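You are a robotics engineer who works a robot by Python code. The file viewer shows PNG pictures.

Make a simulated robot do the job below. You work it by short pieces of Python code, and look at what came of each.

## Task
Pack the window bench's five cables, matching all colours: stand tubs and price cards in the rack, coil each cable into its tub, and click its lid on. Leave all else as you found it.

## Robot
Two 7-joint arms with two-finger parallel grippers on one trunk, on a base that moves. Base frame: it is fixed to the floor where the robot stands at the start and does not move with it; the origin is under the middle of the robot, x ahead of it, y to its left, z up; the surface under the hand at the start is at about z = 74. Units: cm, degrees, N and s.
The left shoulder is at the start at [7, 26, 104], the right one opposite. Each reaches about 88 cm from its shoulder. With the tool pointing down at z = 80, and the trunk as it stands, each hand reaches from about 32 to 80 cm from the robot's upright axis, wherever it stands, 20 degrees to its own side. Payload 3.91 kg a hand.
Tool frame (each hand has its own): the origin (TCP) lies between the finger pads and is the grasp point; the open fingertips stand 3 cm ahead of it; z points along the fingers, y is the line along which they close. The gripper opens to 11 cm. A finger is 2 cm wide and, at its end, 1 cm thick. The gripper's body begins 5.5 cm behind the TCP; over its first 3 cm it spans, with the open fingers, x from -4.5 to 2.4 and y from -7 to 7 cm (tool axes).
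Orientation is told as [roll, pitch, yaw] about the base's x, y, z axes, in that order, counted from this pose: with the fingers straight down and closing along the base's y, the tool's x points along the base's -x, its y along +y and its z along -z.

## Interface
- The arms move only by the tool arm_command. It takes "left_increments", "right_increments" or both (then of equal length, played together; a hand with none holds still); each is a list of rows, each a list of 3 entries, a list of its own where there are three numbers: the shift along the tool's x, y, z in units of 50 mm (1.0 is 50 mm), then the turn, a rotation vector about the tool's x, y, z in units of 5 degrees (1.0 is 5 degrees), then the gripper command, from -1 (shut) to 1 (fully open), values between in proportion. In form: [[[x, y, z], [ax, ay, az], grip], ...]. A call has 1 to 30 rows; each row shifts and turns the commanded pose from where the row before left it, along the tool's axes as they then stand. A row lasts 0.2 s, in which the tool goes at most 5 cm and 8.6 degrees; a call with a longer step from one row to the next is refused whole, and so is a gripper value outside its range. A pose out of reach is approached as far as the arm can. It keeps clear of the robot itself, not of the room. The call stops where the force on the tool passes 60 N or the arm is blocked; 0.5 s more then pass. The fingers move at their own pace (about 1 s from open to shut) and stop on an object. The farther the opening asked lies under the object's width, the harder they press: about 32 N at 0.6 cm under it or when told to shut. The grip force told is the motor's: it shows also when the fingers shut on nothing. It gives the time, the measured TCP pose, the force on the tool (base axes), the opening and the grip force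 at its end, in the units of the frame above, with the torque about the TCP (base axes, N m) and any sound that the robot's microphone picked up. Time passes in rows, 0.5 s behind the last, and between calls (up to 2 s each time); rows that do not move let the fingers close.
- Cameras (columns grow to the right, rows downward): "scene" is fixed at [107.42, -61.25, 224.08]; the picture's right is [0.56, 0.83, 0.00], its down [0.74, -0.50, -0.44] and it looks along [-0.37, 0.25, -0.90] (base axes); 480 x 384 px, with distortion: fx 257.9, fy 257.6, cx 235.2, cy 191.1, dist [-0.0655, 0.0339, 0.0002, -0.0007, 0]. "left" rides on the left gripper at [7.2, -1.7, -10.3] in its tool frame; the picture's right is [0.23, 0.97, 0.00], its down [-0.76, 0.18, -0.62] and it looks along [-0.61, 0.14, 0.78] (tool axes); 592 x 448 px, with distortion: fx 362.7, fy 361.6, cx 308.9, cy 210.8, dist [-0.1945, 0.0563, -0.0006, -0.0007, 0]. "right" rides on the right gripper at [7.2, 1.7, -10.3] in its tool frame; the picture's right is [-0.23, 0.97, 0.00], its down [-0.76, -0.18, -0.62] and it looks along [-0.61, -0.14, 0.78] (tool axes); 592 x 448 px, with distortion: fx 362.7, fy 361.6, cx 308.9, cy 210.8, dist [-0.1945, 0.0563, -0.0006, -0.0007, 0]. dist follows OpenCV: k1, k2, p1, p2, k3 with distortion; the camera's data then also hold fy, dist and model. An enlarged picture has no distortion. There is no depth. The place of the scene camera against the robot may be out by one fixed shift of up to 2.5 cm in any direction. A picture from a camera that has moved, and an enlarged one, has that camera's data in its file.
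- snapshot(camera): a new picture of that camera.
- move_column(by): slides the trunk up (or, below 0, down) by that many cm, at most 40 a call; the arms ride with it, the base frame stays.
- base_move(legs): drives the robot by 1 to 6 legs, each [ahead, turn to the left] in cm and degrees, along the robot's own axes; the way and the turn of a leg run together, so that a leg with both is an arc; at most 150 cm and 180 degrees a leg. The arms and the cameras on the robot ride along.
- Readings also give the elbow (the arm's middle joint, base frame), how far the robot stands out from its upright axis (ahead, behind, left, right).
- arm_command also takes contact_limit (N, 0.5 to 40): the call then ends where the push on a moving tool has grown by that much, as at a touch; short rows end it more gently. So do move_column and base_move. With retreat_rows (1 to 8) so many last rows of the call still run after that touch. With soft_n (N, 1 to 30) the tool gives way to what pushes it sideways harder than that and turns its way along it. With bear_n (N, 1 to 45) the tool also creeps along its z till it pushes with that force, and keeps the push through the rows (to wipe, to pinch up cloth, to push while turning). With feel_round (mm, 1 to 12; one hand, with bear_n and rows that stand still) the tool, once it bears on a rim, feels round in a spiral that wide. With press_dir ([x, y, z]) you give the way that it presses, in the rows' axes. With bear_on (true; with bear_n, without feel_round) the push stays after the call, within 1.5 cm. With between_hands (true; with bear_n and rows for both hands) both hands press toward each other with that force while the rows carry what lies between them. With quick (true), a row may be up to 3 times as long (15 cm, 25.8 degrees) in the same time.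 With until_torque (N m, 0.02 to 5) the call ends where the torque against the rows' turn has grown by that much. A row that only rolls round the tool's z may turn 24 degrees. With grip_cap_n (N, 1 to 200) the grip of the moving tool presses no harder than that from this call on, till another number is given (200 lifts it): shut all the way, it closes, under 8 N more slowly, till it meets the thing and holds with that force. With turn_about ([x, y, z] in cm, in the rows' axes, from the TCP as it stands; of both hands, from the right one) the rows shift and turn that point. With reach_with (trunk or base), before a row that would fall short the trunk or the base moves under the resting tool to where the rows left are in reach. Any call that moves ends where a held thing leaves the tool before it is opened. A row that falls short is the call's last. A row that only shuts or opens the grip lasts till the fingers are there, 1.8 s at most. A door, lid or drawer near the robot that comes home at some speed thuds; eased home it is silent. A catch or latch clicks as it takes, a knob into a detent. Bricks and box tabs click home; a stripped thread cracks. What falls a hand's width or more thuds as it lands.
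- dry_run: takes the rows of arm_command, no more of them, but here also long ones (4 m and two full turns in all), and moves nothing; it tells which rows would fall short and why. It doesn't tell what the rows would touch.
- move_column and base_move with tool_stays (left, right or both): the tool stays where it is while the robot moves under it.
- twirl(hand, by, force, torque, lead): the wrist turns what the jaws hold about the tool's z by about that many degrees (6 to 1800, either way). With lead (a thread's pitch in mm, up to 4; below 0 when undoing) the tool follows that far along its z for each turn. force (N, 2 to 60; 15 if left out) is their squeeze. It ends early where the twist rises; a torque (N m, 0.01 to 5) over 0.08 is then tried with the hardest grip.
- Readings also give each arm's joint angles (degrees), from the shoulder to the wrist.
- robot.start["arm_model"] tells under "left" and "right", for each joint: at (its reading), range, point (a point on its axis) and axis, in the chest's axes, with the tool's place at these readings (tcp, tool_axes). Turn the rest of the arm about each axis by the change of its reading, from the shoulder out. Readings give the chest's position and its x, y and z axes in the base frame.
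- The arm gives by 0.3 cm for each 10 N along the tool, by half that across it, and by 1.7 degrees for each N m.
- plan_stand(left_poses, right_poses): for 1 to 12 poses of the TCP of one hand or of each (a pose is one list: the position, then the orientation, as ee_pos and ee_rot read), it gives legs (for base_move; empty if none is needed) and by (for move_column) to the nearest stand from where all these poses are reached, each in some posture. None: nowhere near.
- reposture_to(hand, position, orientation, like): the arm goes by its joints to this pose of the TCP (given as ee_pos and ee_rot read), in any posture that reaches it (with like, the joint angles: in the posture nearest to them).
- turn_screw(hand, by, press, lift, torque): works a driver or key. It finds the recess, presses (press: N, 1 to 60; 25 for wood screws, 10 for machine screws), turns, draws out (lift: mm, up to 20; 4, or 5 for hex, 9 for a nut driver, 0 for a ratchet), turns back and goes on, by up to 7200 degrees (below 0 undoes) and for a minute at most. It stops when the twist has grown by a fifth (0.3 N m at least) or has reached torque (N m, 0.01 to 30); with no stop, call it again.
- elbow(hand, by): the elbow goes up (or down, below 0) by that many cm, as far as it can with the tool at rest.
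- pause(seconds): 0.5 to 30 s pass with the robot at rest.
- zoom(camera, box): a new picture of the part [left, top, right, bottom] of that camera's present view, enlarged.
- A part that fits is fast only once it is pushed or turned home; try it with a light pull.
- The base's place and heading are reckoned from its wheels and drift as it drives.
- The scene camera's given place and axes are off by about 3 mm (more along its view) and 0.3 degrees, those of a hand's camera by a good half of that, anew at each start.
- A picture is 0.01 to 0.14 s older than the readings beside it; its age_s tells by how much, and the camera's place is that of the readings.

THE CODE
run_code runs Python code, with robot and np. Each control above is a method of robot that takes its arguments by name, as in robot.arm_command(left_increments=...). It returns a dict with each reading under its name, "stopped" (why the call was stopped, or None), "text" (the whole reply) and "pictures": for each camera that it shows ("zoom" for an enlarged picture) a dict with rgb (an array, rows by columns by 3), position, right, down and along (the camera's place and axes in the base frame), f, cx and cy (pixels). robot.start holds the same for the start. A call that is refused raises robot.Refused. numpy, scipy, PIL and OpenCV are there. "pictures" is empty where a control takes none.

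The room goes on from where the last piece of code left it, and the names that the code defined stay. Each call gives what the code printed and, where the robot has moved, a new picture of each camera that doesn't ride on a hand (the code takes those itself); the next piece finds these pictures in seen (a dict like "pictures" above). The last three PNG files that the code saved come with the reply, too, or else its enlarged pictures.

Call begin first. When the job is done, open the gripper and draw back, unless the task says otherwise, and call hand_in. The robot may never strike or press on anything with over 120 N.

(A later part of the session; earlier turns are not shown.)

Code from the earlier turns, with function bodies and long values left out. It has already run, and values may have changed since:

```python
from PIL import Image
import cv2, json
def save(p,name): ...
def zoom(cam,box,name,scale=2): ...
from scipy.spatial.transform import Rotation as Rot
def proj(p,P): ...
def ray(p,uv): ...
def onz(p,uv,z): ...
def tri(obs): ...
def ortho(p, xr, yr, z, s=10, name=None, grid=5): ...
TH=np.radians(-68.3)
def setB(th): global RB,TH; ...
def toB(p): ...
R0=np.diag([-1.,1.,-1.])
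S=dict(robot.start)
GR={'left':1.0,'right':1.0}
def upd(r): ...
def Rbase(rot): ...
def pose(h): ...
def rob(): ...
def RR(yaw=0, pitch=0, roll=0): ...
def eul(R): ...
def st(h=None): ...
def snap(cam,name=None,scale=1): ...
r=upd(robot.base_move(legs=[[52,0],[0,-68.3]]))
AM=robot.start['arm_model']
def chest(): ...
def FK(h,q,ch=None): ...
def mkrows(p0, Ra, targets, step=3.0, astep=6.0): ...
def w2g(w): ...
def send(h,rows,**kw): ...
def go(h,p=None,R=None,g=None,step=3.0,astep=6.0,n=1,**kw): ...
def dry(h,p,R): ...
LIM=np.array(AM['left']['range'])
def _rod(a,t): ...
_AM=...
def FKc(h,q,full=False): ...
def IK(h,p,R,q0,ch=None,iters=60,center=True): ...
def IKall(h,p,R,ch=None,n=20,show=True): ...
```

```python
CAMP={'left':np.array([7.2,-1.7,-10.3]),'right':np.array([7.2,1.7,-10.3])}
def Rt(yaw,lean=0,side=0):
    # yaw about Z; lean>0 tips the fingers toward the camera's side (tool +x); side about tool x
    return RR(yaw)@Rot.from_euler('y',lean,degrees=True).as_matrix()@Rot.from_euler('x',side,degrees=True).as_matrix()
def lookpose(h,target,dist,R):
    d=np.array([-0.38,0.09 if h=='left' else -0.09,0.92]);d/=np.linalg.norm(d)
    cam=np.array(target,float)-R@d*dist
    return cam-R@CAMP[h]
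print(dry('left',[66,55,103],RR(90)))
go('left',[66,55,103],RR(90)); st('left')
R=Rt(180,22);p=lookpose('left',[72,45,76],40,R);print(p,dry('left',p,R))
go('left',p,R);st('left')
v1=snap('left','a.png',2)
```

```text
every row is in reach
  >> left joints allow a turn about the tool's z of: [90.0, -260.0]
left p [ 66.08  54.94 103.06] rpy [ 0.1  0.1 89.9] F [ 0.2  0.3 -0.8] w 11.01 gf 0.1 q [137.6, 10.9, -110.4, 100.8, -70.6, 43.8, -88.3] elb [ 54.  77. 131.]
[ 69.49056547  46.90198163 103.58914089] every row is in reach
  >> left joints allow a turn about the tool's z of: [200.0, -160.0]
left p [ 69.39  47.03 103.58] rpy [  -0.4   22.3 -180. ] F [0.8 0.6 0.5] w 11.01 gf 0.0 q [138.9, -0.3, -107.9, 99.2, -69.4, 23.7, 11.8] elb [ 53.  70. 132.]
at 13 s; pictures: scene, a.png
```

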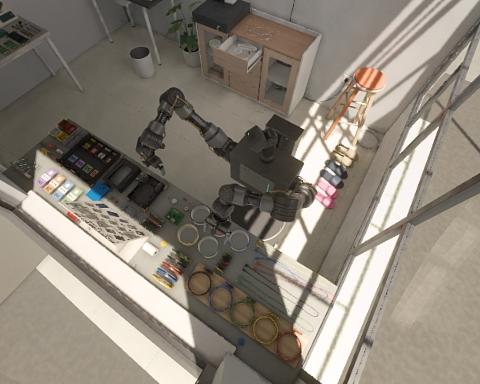

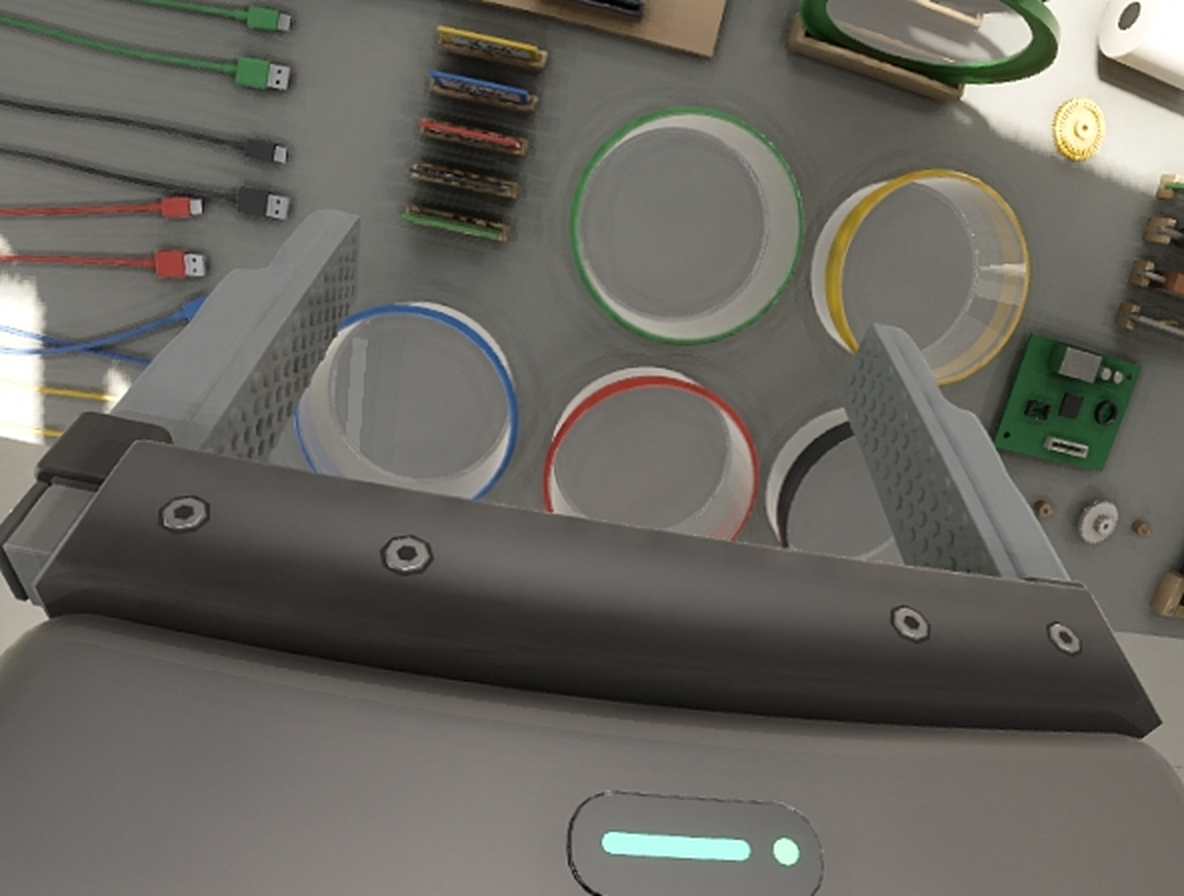

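```python
def send(h,rows,**kw):
    r=None
    for i in range(0,len(rows),30):
        r=upd(robot.arm_command(**{h+'_increments':rows[i:i+30]},**kw))
        GR[h]=rows[i:i+30][-1][2]
        extra=[l for l in r['text'].split('\n') if not any(l.startswith(k) for k in('t:','left_','right_','trunk travel','robot x','stands out','chest ','left joints allow','right joints allow'))]
        if extra: print('  >>',' | '.join(extra))
        if r['stopped']: print('  STOPPED',r['stopped']); break
    return r
R=Rt(180,50);p=lookpose('left',[93,35,81],30,R);print(p,dry('left',p,R))
go('left',p,R);st('left')
v2=snap('left','a.png',2)
zoom('left',[160,0,460,230],'b.png')
```

```text
[82.43953454 36.00148623 95.35218495] every row is in reach
left p [82.12 35.8  95.24] rpy [  0.5  49.8 180. ] F [ 0.6 -0.4  0.4] w 11.01 gf 0.0 q [122.2, -20.4, -118.5, 74.5, -66.0, -9.9, 8.8] elb [ 57.  57. 121.]
at 15 s; pictures: scene, a.png, b.png
```

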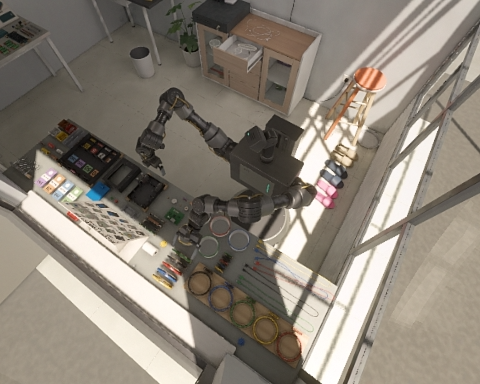

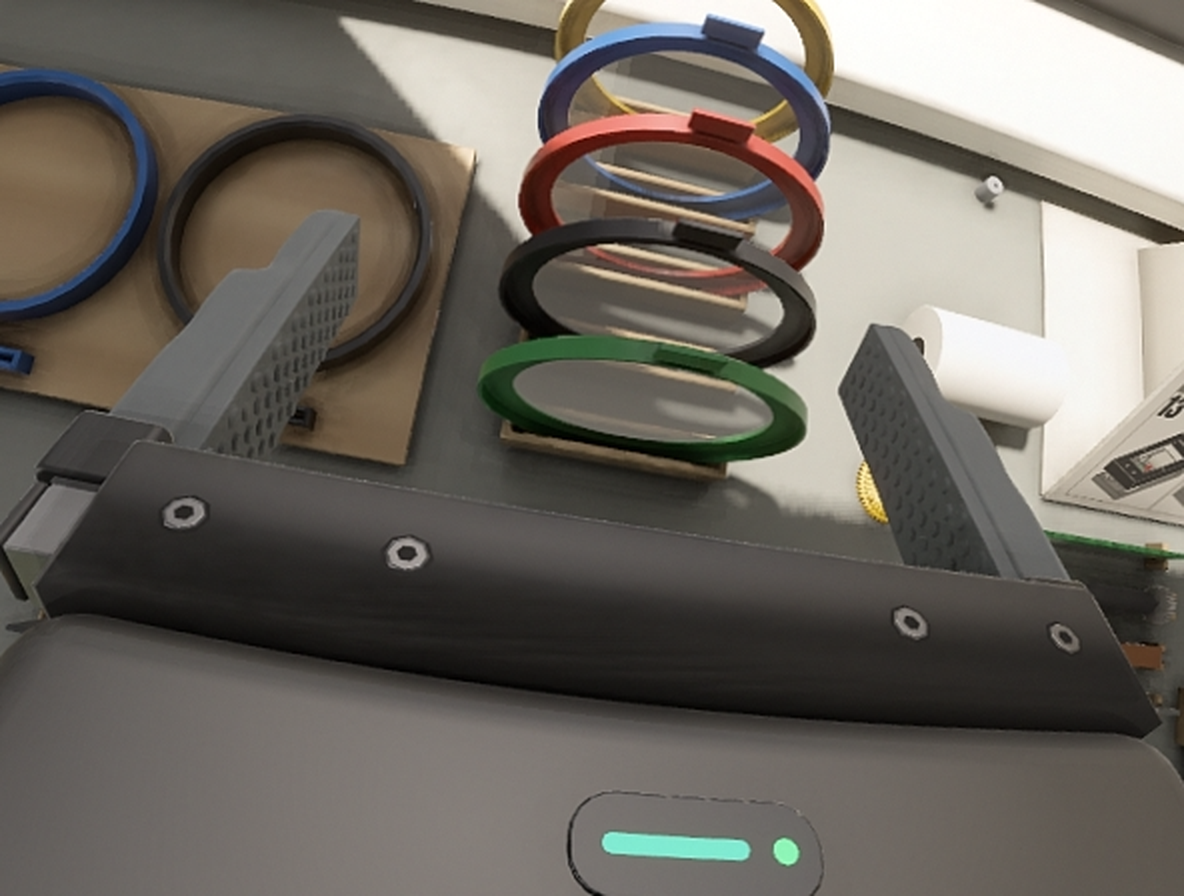

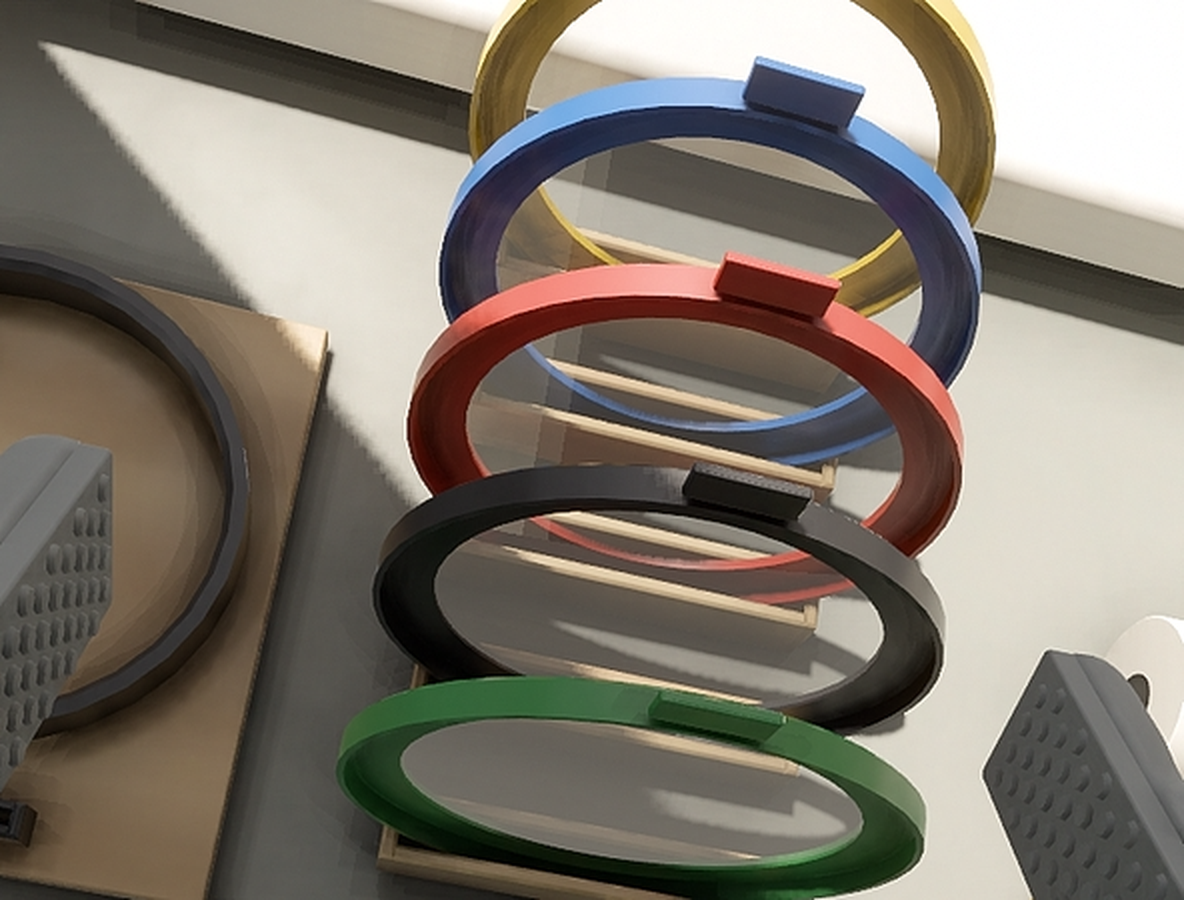

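```python
R=Rt(180,25);p=lookpose('left',[68,68,74],42,R);print(p,dry('left',p,R))
go('left',p,R);st('left')
v3=snap('left','a.png',2)
R=Rt(180,25);p=lookpose('left',[66,92,74],42,R);print(p,dry('left',p,R))
go('left',p,R);st('left')
v4=snap('left','b.png',2)
for yaw,lean in[(180,0),(180,-30),(90,0),(0,0)]:
    print(yaw,lean);IKall('right',[52,10,106],Rt(yaw,lean))
```

```text
[ 63.96122792  70.08208072 103.40988822] every row is in reach
left p [ 64.16  70.   103.31] rpy [ -0.4  25.2 179.9] F [1.1 0.8 0.5] w 11.01 gf 0.0 q [147.6, 35.4, -111.4, 134.0, -72.1, 17.8, 8.6] elb [ 47.  93. 131.]
[ 61.96122792  94.08208072 103.40988822] left hand would fall short: row 5 (row 5: joint 1, 5 at its end (1 is at the shoulder); short by 2.4 cm and 0.0 degrees; another posture of the arm reaches the last pose; with reach_with the robot looks for a place from which the rows are in reach)
  >> left hand out of reach, approached as far as the arm can: row 9 (row 9: joint 1, 5 at its end (1 is at the shoulder); short by 2.8 cm and 0.0 degrees)
left p [ 62.18  91.46 103.53] rpy [   0.3   24.7 -179.8] F [0.  0.  0.8] w 11.01 gf 0.1 q [169.1, 65.4, -134.6, 127.3, -84.0, 19.4, -33.1] elb [ 34. 107. 121.]
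180 0
    [ -4. 139.  30. 127. -68.  50. -29.] marg 8 elbow [ 29.  -1. 133.]
180 -30
    [144. -21. 116. 112.  64.  74.  -4.] marg 2 elbow [ 48.  32. 132.]
90 0
    [ -4. 139.  30. 127. -68.  50.  60.] marg 8 elbow [ 29.  -1. 133.]
0 0
    [ -4. 139.  30. 127. -68.  50. 150.] marg 8 elbow [ 29.  -2. 133.]
at 21 s; pictures: scene, a.png, b.png
```

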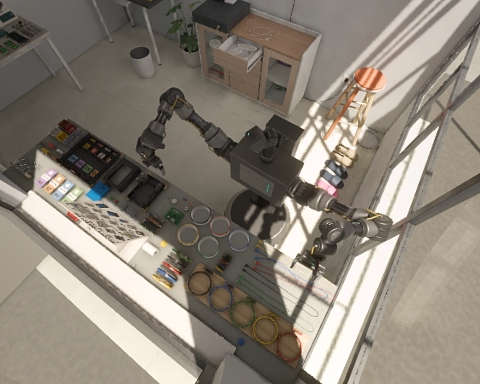

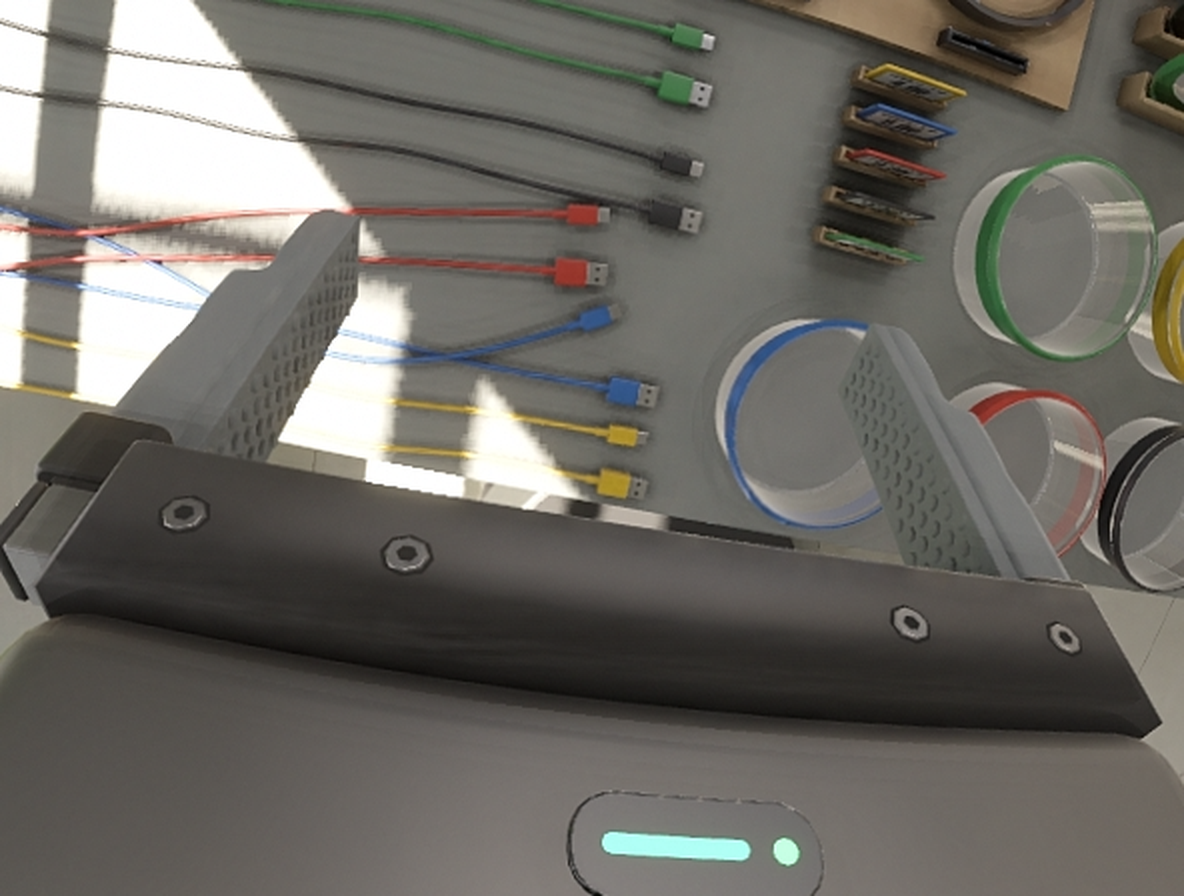

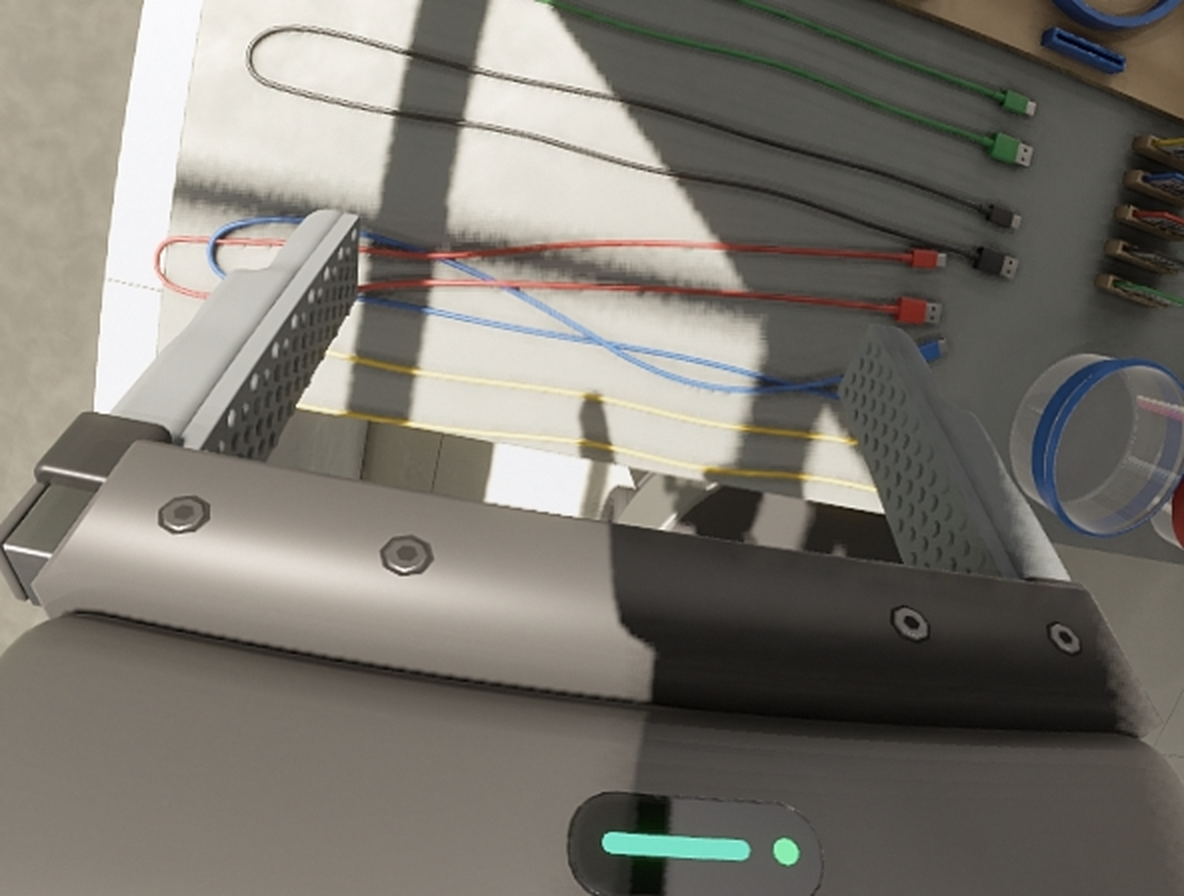

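```python
class Abort(Exception): pass
def predict(h,targets):
    # follow the path with own IK, give the worst elbow Y and least joint margin
    p,R=pose(h);q=np.array(S[h+'_joint angles']);ch=chest();eY=-1e9;mm=1e9;em=0
    for t in targets:
        p1,R1=np.array(t[0],float),t[1]; rv=Rot.from_matrix(R.T@R1).as_rotvec()
        n=max(1,int(max(np.linalg.norm(p1-p)/5,np.linalg.norm(rv)/0.2)))
        for i in range(1,n+1):
            q,e,m=IK(h,p+(p1-p)*i/n,R@Rot.from_rotvec(rv*i/n).as_matrix(),q,ch,iters=14)
            eY=max(eY,FK(h,q,ch)[2][3][1]);mm=min(mm,m);em=max(em,e)
        p,R=p1,R1
    return q,eY,mm,em
def check(h,targets):
    p0,Ra=pose(h)
    rows=mkrows(p0,Ra,targets,5,8);k=1
    while len(rows)>30 and k<12:
        k+=1;rows=mkrows(p0,Ra,[t[:3] for t in targets],5*k,8*k)
    t=robot.dry_run(**{h+'_increments':rows[:30]})['text']
    if 'every row is in reach' not in t: raise Abort(t)
    q,eY,mm,em=predict(h,targets)
    if eY>106: raise Abort('elbow Y %.0f'%eY)
def path(h,targets,step=3.0,astep=6.0,chk=True,**kw):
    if chk: check(h,targets)
    p0,Ra=pose(h)
    return send(h,mkrows(p0,Ra,targets,step,astep),**kw)
def go(h,p=None,R=None,g=None,step=3.0,astep=6.0,n=1,chk=True,**kw):
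    p0,Ra=pose(h)
    p=p0 if p is None else np.array(p,float); R=Ra if R is None else R; g=GR[h] if g is None else g
    return path(h,[(p,R,g,n)],step,astep,chk and np.linalg.norm(p-p0)+np.linalg.norm(R-Ra)*30>4,**kw)
R=Rt(180,35);p=lookpose('left',[88,80,75],38,R);print(p,dry('left',p,R),predict('left',[(p,R)]))
go('left',p,R,chk=False);st('left')
v5=snap('left','a.png',2)
R=Rt(180,35);p=lookpose('left',[88,58,75],38,R)
go('left',p,R);st('left')
v6=snap('left','b.png',2)
```

```text
[79.78173912 81.72188255 99.37330558] every row is in reach (array([ 128.81247621,   49.58440978, -111.45779753,  109.2582972 ,
        -72.96425351,   -4.44088904,  -29.13763668]), np.float64(106.47799071940905), np.float64(0.0), np.float64(0.42909571929058976))
left p [79.77 81.66 99.23] rpy [  -0.3   35.  -179.8] F [-0.2 -0.2  0.1] w 11.01 gf 0.0 q [136.1, 46.5, -124.4, 110.0, -64.4, -2.4, -26.8] elb [ 49.  99. 123.]
left p [79.76 59.47 99.45] rpy [   0.    35.4 -179.9] F [ 0.4 -0.5  0.3] w 11.01 gf 0.0 q [130.6, 16.6, -115.4, 105.4, -67.1, -1.4, -0.4] elb [ 57.  81. 127.]
at 25 s; pictures: scene, a.png, b.png
```

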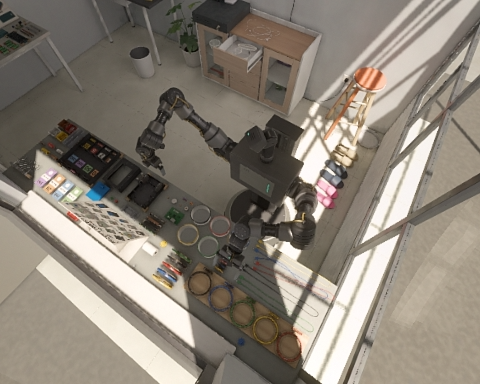

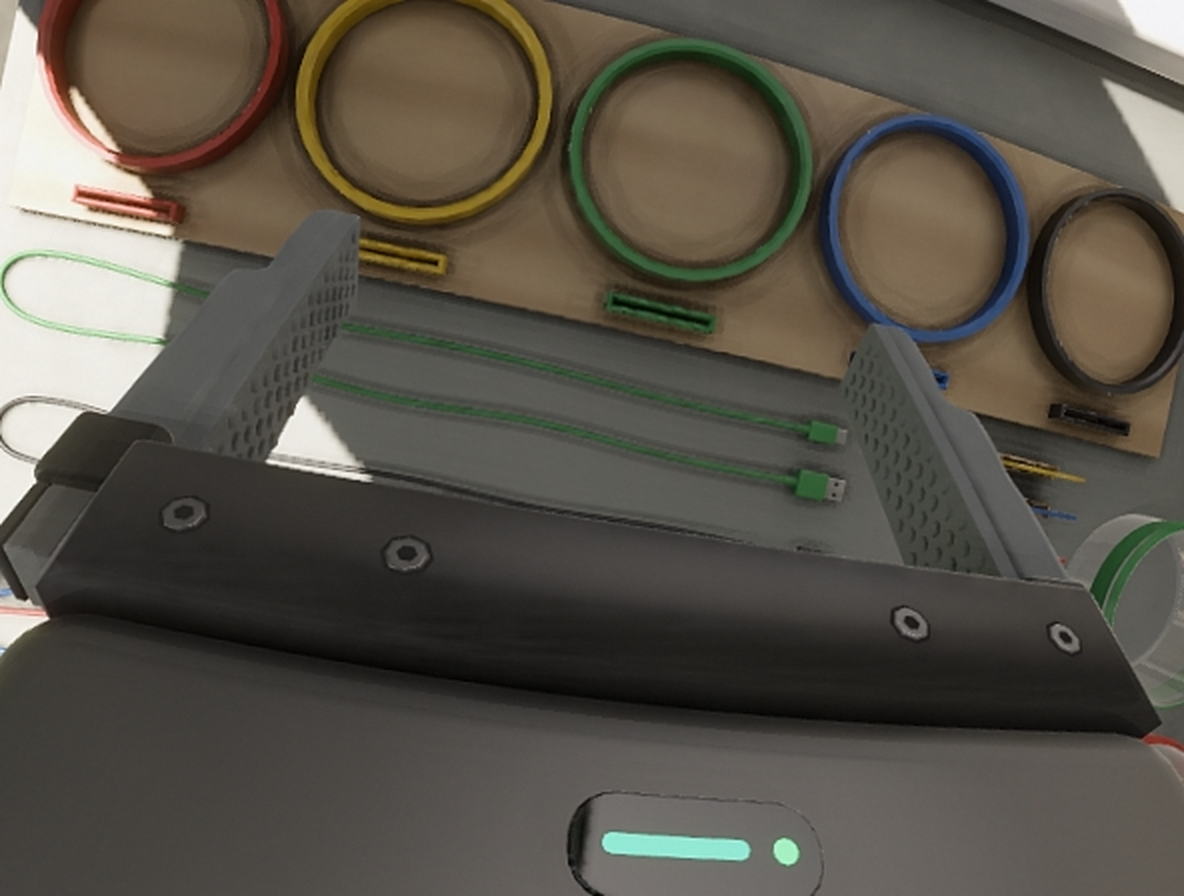

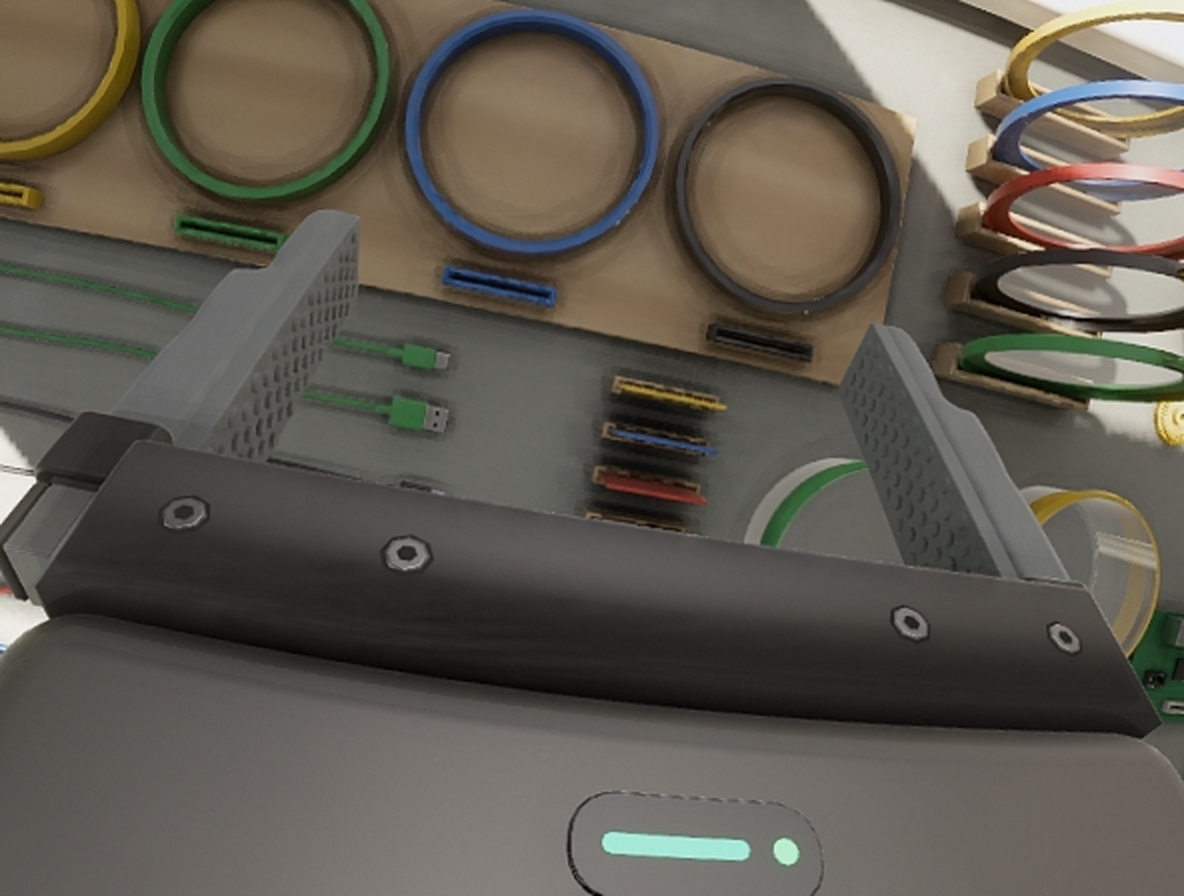

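```python
h2=lambda U,V:((U-0.5)/2,(V-0.5)/2)
print('green A',tri([(v1,h2(253,71)),(v3,h2(675,88)),(v5,h2(812,484)),(v6,h2(406,413))]))
print('rack corner',tri([(v1,h2(712,55)),(v3,h2(1068,108)),(v5,h2(1158,457))]))
print('blue slot',tri([(v4,h2(1083,47)),(v6,h2(499,286))]))
print('green slot',tri([(v5,h2(660,312)),(v6,h2(229,235))]))
print('black slot',tri([(v3,h2(986,48)),(v5,h2(1093,421)),(v6,h2(761,344))]))
from scipy.optimize import least_squares
from scipy import ndimage as ndi
def cmask(rgb,c):
    hsv=cv2.cvtColor(np.ascontiguousarray(rgb),cv2.COLOR_RGB2HSV).astype(int);H,Sa,V=hsv[...,0],hsv[...,1],hsv[...,2]
    if c=='red': return ((H<7)|(H>172))&(Sa>100)&(V>40)
    if c=='yellow': return (H>18)&(H<32)&(Sa>135)&(V>50)
    if c=='green': return (H>50)&(H<80)&(Sa>80)&(V>25)
    if c=='blue': return (H>98)&(H<118)&(Sa>90)&(V>35)
    if c=='black': return (V<62)&(Sa<70)
def circ(c,r,n=120):
    a=np.linspace(0,2*np.pi,n,endpoint=False);return np.stack([c[0]+r*np.cos(a),c[1]+r*np.sin(a),np.full(n,c[2])],1)
def overlay(p,ptsl,name,scale=2,col=(255,0,255),crop=None):
    im=cv2.resize(np.ascontiguousarray(p['rgb']),None,fx=scale,fy=scale,interpolation=cv2.INTER_CUBIC)
    for P in ptsl:
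        for u in proj(p,P):
            if np.all(np.abs(u)<5000): cv2.circle(im,(int(round((u[0]+.5)*scale-.5)),int(round((u[1]+.5)*scale-.5))),1,col,-1)
    if crop: im=im[crop[1]*scale:crop[3]*scale,crop[0]*scale:crop[2]*scale]
    if name: Image.fromarray(im).save(name)
    return im
a=ortho(v1,(50,90),(15,70),79,s=20,name='a.png');b=ortho(v3,(50,90),(15,70),79,s=20,name='b.png')
Image.fromarray(np.vstack([ortho(v5,(80,104),(40,118),75.5,s=18),ortho(v6,(80,104),(40,118),75.5,s=18)])).save('c.png')
```

```text
green A (array([76.59698982, 66.69136887, 73.96303476]), [0.5184230310431439, 1.1036351106163982, 0.8509130229114763, 0.31152569486189363])
rack corner (array([82.48088885, 41.87762826, 73.98753402]), [0.6753529183148262, 0.7316262226159822, 0.9301996249473633])
blue slot (array([84.00686742, 63.155402  , 74.81283408]), [0.8879535335386076, 1.0342333265849561])
green slot (array([84.00087052, 77.13331967, 75.09206937]), [0.0708046955417848, 0.07526793131714156])
black slot (array([83.62173471, 49.2577394 , 75.25316819]), [1.2054204053352355, 0.9044830382662566, 1.1679140148257405])
at 25 s; pictures: a.png, b.png, c.png
```

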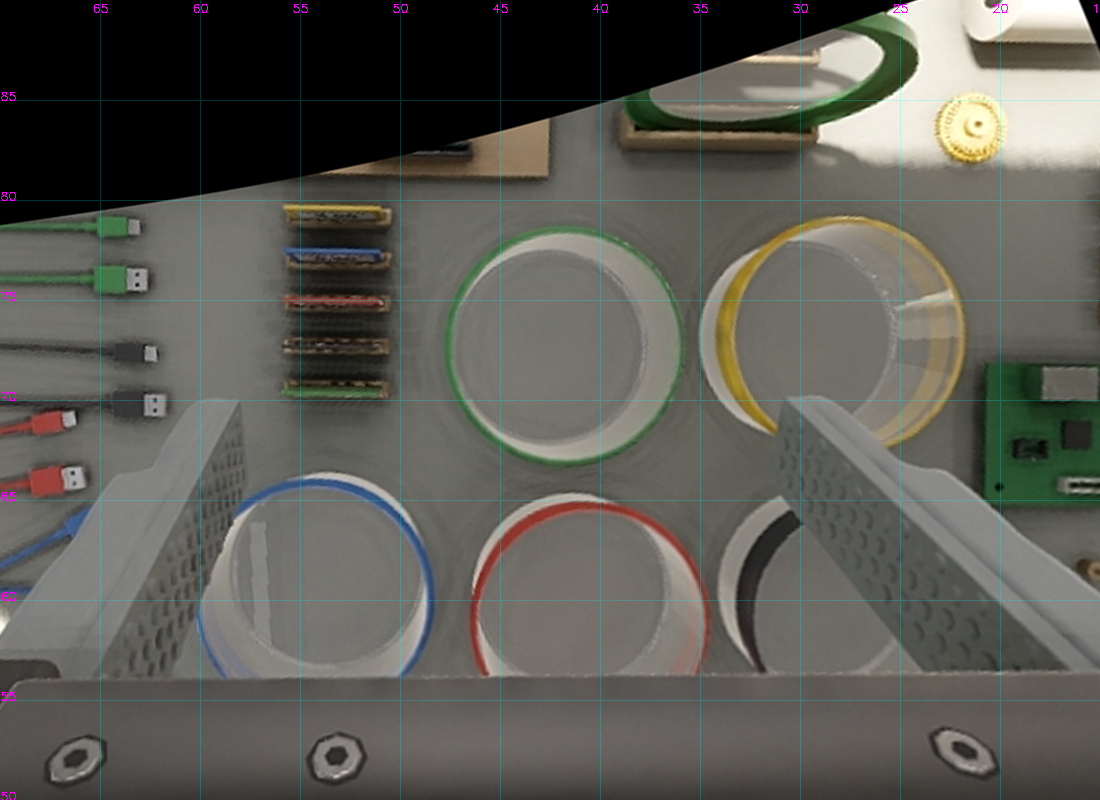

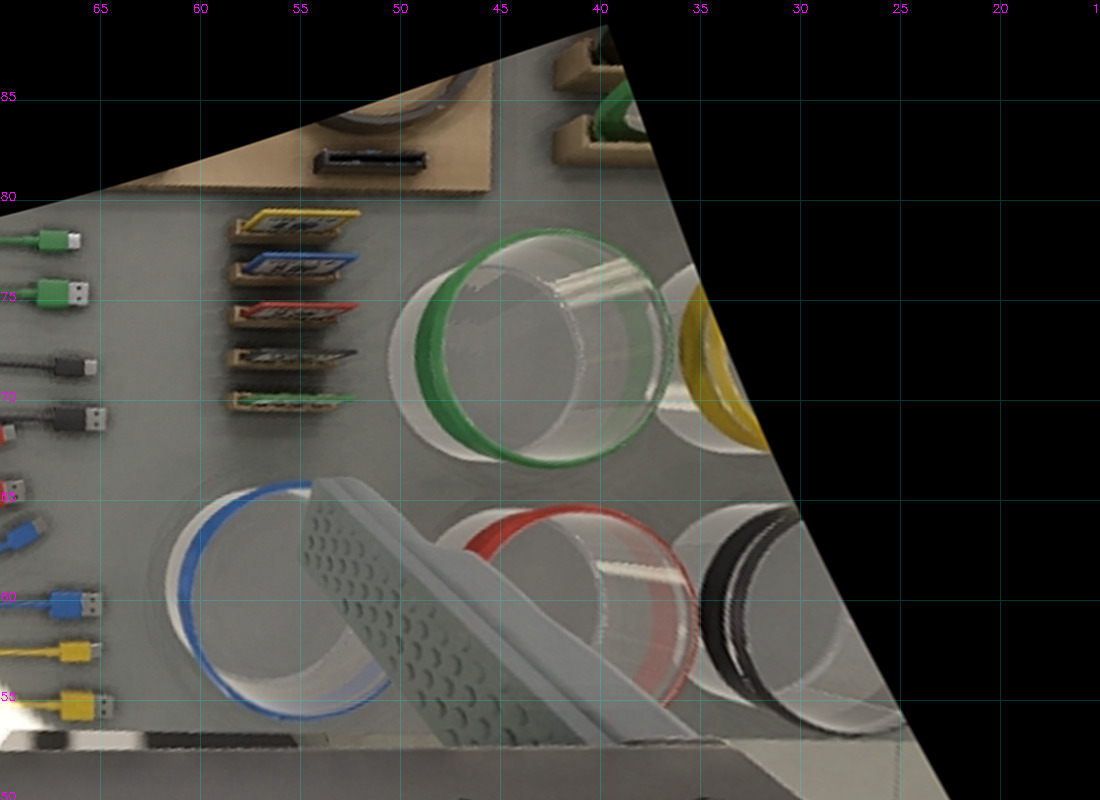

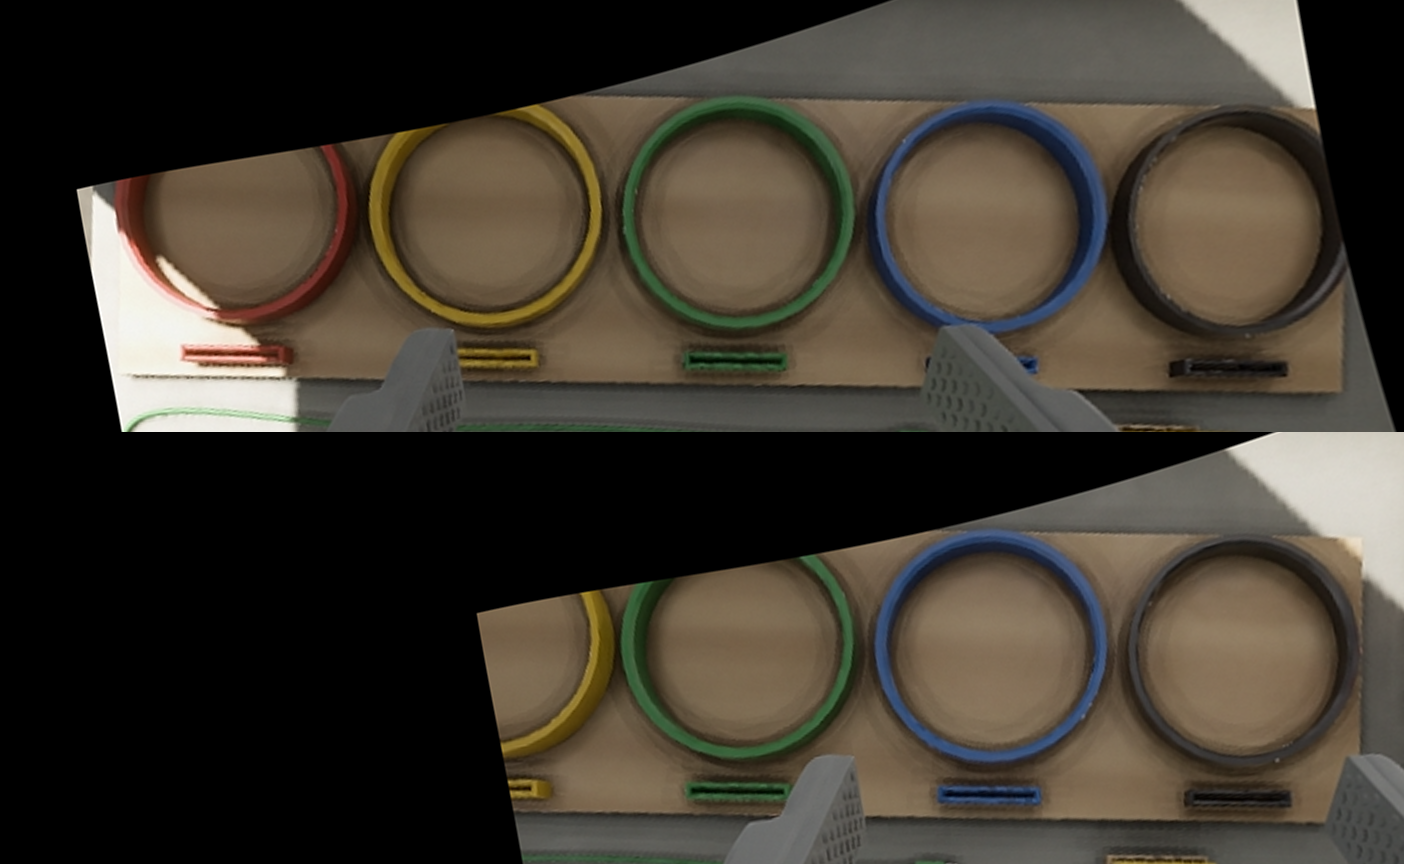

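```python
def chpose(X,Y,hd,z): return (np.array([X,Y,z],float),Rot.from_euler('z',hd,degrees=True).as_matrix())
QL=np.array([110,10,-112,90,-67,15,-90.])
PS=[([62,32.5,80],150),([73.3,33,80],180),([65,40.5,80],90),([65,54,80],90),([70.3,53.3,80],90),([79.5,53.3,80],90),([84,49.3,80],90),([84,105,80],90),([85.8,105.3,80],90),([84,77,80],90),([70.3,53.3,90],90),([84,105,90],90),([62,32.5,90],150)]
res=[]
for X,Y,hd,z in [(19.5,48.3,-2.5,104),(19.5,48.3,-2.5,112),(23,48,-10,104),(23,48,-10,112),(23,52,-15,108),(23,52,-15,116),(23,56,-20,110),(23,46,-2,110),(23,60,-25,110),(21,50,-10,110)]:
    ch=chpose(X,Y,hd,z);out=[];eY=0
    for p,yaw in PS:
        q0=QL.copy();q0[6]=yaw-180
        q,e,m=IK('left',p,RR(yaw),q0,ch,iters=40);out.append(round(m) if e<0.2 else -round(e,1));eY=max(eY,FK('left',q,ch)[2][3][1])
    print(X,Y,hd,z,[float(o) for o in out],round(eY))
```

```text
19.5 48.3 -2.5 104 [1.0, -5.9, 13.0, 19.0, 18.0, 17.0, 12.0, -5.8, -16.3, 15.0, 18.0, -21.7, 2.0] 91
19.5 48.3 -2.5 112 [-0.3, -7.9, 12.0, 18.0, 18.0, 17.0, 11.0, -2.8, -12.7, 18.0, 18.0, -8.2, 1.0] 91
23 48 -10 104 [9.0, 10.0, 20.0, 16.0, 18.0, 17.0, 16.0, 0.0, 0.0, 11.0, 18.0, -3.8, 11.0] 99
23 48 -10 112 [8.0, 10.0, 18.0, 18.0, 18.0, 17.0, 17.0, 2.0, 2.0, 15.0, 18.0, 0.0, 9.0] 99
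23 52 -15 108 [8.0, 11.0, 19.0, 18.0, 18.0, 17.0, 16.0, 5.0, 4.0, 12.0, 18.0, -0.4, 9.0] 104
23 52 -15 116 [8.0, 10.0, 18.0, 17.0, 17.0, 17.0, 17.0, 6.0, 6.0, 16.0, 18.0, 5.0, 8.0] 104
23 56 -20 110 [8.0, 11.0, 19.0, 18.0, 18.0, 17.0, 16.0, 5.0, 7.0, 12.0, 18.0, -3.4, 9.0] 109
23 46 -2 110 [2.0, 2.0, 15.0, 19.0, 18.0, 17.0, 17.0, 1.0, -2.9, 16.0, 19.0, -4.0, 4.0] 94
23 60 -25 110 [8.0, 11.0, 18.0, 18.0, 18.0, 16.0, 16.0, 1.0, 3.0, 11.0, 18.0, -13.0, 9.0] 112
21 50 -10 110 [6.0, 6.0, 18.0, 18.0, 18.0, 17.0, 16.0, 4.0, 4.0, 14.0, 18.0, 0.0, 7.0] 99
at 25 s; pictures: none, as the robot has not moved
```

```python
for p,R in [([45,-12,98],Rt(55,-15)),([42,-14,100],Rt(55,-10)),([45,-10,95],Rt(50,-10))]:
    print(dry('right',p,R))
go('right',[45,-12,98],Rt(55,-15));st('right')
u=snap('right','a.png',2)
```

```text
every row is in reach
every row is in reach
every row is in reach
right p [ 45.01 -12.06  97.99] rpy [  0.1 -15.2  55. ] F [-0.4 -0.6  0.5] w 11.02 gf 0.1 q [25.6, 125.0, -26.1, 108.9, -70.4, 42.1, 45.0] elb [ 17.  -9. 124.]
at 28 s; pictures: scene, a.png
```

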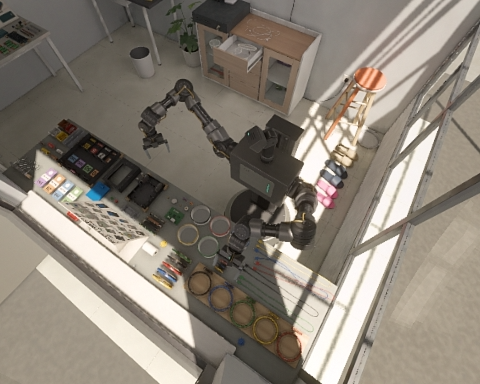

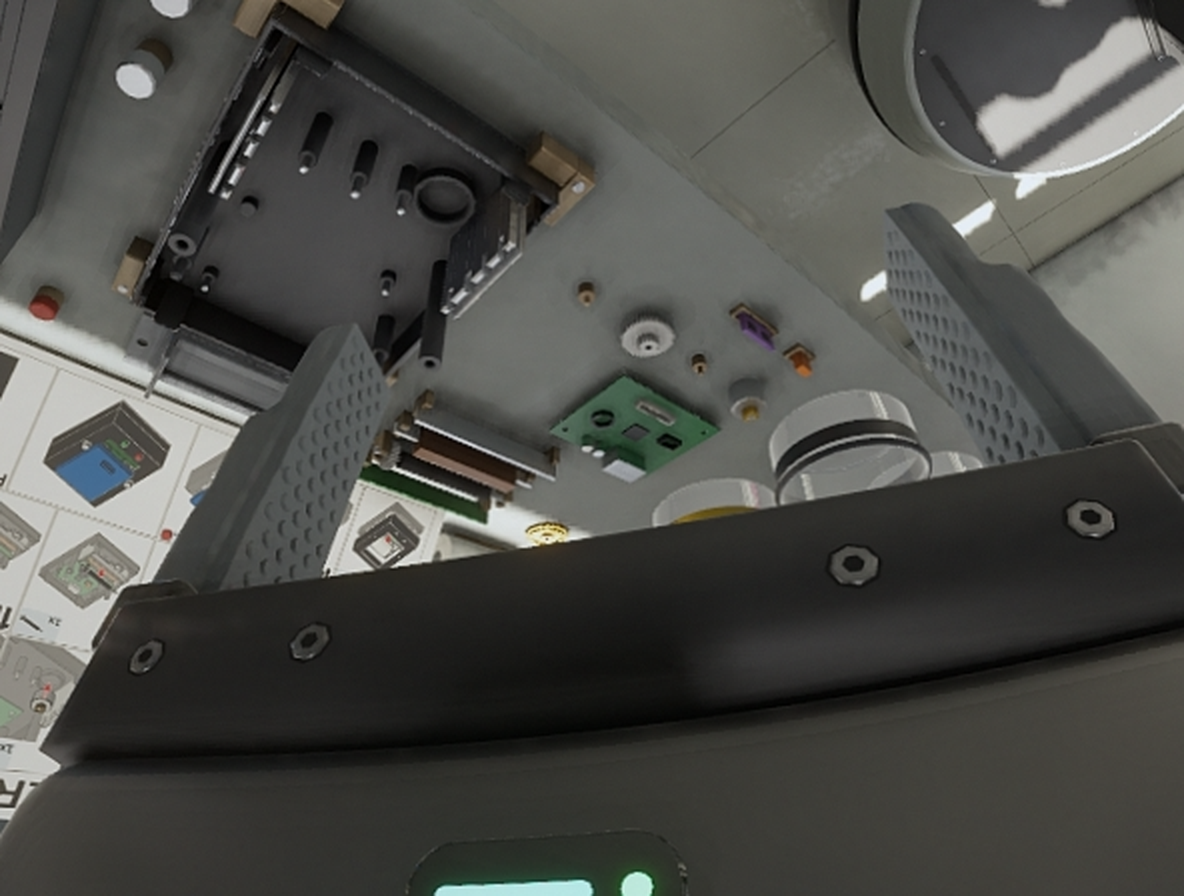

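```python
for X,Y,hd,z in [(27,48,-10,112),(27,48,-10,120),(29,46,-8,114),(29,46,-8,122),(30,48,-12,118),(28,50,-12,116)]:
    ch=chpose(X,Y,hd,z);out=[];eY=0
    for p,yaw in PS:
        q0=QL.copy();q0[6]=yaw-180
        q,e,m=IK('left',p,RR(yaw),q0,ch,iters=40);out.append(round(m) if e<0.2 else -round(e,1));eY=max(eY,FK('left',q,ch)[2][3][1])
    print(X,Y,hd,z,[float(o) for o in out],round(eY))
st()
```

```text
27 48 -10 112 [6.0, 10.0, 18.0, 14.0, 18.0, 17.0, 17.0, 3.0, 2.0, 14.0, 19.0, 1.0, 7.0] 103
27 48 -10 120 [6.0, 10.0, 17.0, 17.0, 17.0, 18.0, 18.0, 5.0, 5.0, 18.0, 18.0, 3.0, 6.0] 103
29 46 -8 114 [5.0, 11.0, 17.0, 12.0, 18.0, 17.0, 17.0, 1.0, 1.0, 14.0, 16.0, 0.0, 6.0] 102
29 46 -8 122 [6.0, 10.0, 16.0, 16.0, 17.0, 18.0, 18.0, 4.0, 4.0, 19.0, 18.0, 1.0, 5.0] 102
30 48 -12 118 [5.0, 12.0, 17.0, 13.0, 17.0, 17.0, 17.0, 4.0, 3.0, 15.0, 14.0, 3.0, 6.0] 105
28 50 -12 116 [4.0, 9.0, 16.0, 16.0, 17.0, 17.0, 17.0, 6.0, 5.0, 15.0, 19.0, 3.0, 5.0] 106
left p [79.73 59.44 99.43] rpy [1.00e-01 3.54e+01 1.80e+02] F [-0.2 -1.2  0.8] w 11.01 gf 0.1 q [130.5, 16.7, -115.4, 105.5, -67.0, -1.5, -0.4] elb [ 57.  81. 127.]
right p [ 45.01 -12.06  97.99] rpy [  0.1 -15.2  55. ] F [-0.4 -0.6  0.5] w 11.02 gf 0.1 q [25.6, 125.0, -26.1, 108.9, -70.4, 42.1, 45.0] elb [ 17.  -9. 124.]
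robot [19.54 48.35 -2.4 ] chest z 103.91 t 27.5
at 28 s; pictures: none, as the robot has not moved
```

```python
QD=np.array([45,6,0,55,0,-95,0.])
for X,Y,hd,z in [(25,48,-5,125),(25,48,-5,132),(28,46,-5,128),(28,46,-5,135),(28,50,-12,130),(30,44,0,132),(30,55,0,132)]:
    ch=chpose(X,Y,hd,z);out=[];eY=0
    for p,yaw in PS:
        q0=QD.copy();q0[6]=yaw
        q,e,m=IK('left',p,RR(yaw),q0,ch,iters=40);out.append(round(m) if e<0.2 else -round(e,1));eY=max(eY,FK('left',q,ch)[2][3][1])
    print(X,Y,hd,z,[float(o) for o in out],round(eY))
ch=chpose(28,46,-5,130)
for p,yaw in [PS[0],PS[2],PS[4],PS[7]]:
    print(p,yaw);IKall('left',p,RR(yaw),ch)
```

```text
25 48 -5 125 [1.0, -9.9, 1.0, -1.8, -0.3, 6.0, 11.0, 20.0, 24.0, 7.0, -12.8, 4.0, -13.0] 90
25 48 -5 132 [-3.1, -15.5, 12.0, 10.0, 12.0, 15.0, 9.0, 32.0, 11.0, 19.0, -3.8, 14.0, -2.6] 91
28 46 -5 128 [3.0, -5.1, 4.0, 2.0, 3.0, 8.0, 14.0, 23.0, 27.0, 10.0, -10.6, 6.0, -13.2] 88
28 46 -5 135 [0.0, -12.2, 15.0, 15.0, 16.0, 17.0, 11.0, 29.0, -0.3, 22.0, -1.4, 17.0, -1.7] 90
28 50 -12 130 [6.0, -7.4, 8.0, 5.0, 6.0, 10.0, 16.0, 20.0, 23.0, 11.0, -8.2, 3.0, -11.0] 88
30 44 0 132 [6.0, -9.1, 11.0, 9.0, 10.0, 15.0, 11.0, 34.0, 21.0, 17.0, -5.2, 14.0, -7.1] 89
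30 55 0 132 [-17.8, -31.5, 2.0, 10.0, 13.0, 8.0, 1.0, 23.0, 25.0, 17.0, -3.1, 5.0, -13.1] 92
[62, 32.5, 80] 150
    [  21.  -16.  -73.   75.   68. -107.  161.] marg 7 elbow [50. 57. 97.]
    [  64.  -18. -109.   73.  -73.  -21.  -23.] marg 5 elbow [ 67.  54. 114.]
    [  10.  -19.  -38.   81.  -37. -104. -128.] marg 4 elbow [45. 57. 96.]
[65, 40.5, 80] 90
    [  68.   -6. -112.   87.  -69.  -21.  -82.] marg 15 elbow [ 71.  62. 115.]
    [  16.   -5.  -59.   92.   39. -107.  115.] marg 8 elbow [48. 65. 94.]
[70.3, 53.3, 80] 90
    [  70.   14. -111.   96.  -66.  -22.  -94.] marg 18 elbow [ 72.  75. 116.]
    [  10.    3.  -37.  100.   29. -108.  104.] marg 7 elbow [46. 71. 93.]
[84, 105, 80] 90
    [ 35.  34.  28.  36. -46. -79.  98.] marg 34 elbow [ 59.  92. 106.]
    [ 45.  23.  36.  32.  50. -76.   5.] marg 30 elbow [ 64.  85. 108.]
    [ 68.  34. 136.  22.  59.  21. -64.] marg 11 elbow [ 66.  92. 116.]
    [  73.   46. -134.   40.  -39.   30. -162.] marg 10 elbow [ 65.  95. 120.]
at 28 s; pictures: none, as the robot has not moved
```

```python
upd(robot.move_column(by=15))
r=upd(robot.base_move(legs=[[7.5,-6.5]]));print(r['stopped']);st()
views=[]
def lookat(h,target,dist,R,name=None,scale=2):
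    go(h,lookpose(h,target,dist,R),R); 
    return snap(h,name,scale)
views.append(lookat('left',[83,58,75],30,Rt(180,20),'a.png'));st('left')
views.append(lookat('left',[83,58,75],30,Rt(90,10),'b.png'));st('left')
views.append(lookat('left',[83,58,75],30,Rt(180,10)));st('left')
views.append(lookat('left',[83,58,75],30,Rt(270,10),'c.png'));st('left')
```

```text
None
left p [ 87.9   51.68 114.51] rpy [  0.2  35.5 173.3] F [ 0.2 -0.6 -0.3] w 11.01 gf 0.1 q [130.8, 16.7, -115.4, 105.4, -67.0, -1.1, -0.6] elb [ 67.  75. 142.]
right p [ 44.86 -15.39 113.  ] rpy [ -0.2 -15.1  48. ] F [-0.1 -0.3 -0.2] w 11.02 gf 0.1 q [24.9, 125.9, -26.2, 108.9, -69.4, 42.6, 45.3] elb [ 18.  -9. 139.]
robot [26.58 47.79 -9.5 ] chest z 118.66 t 31.6
left p [81.15 59.11 92.73] rpy [-1.000e-01  1.980e+01  1.799e+02] F [ 0.6 -0.2 -0.4] w 11.01 gf 0.1 q [110.9, 23.0, -124.2, 118.7, -62.5, -14.3, 10.9] elb [ 73.  79. 130.]
left p [84.02 56.75 92.73] rpy [-0.2 10.2 90.1] F [0.7 1.3 0.2] w 11.01 gf 0.0 q [110.0, 25.3, -125.5, 99.6, -50.4, 14.6, -95.8] elb [ 73.  80. 129.]
left p [84.13 58.87 92.84] rpy [-1.00e-01  1.01e+01  1.80e+02] F [0.4 1.2 0.7] w 11.01 gf 0.0 q [107.0, 25.0, -117.3, 104.5, -66.6, 0.1, -2.8] elb [ 74.  80. 128.]
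left p [82.08 59.28 92.76] rpy [ -0.1  10.1 -90. ] F [0.5 0.  0.6] w 11.01 gf 0.1 q [108.0, 17.1, -121.2, 98.0, -72.6, 13.2, 86.6] elb [ 75.  75. 129.]
at 44 s; pictures: scene, a.png, b.png, c.png
```

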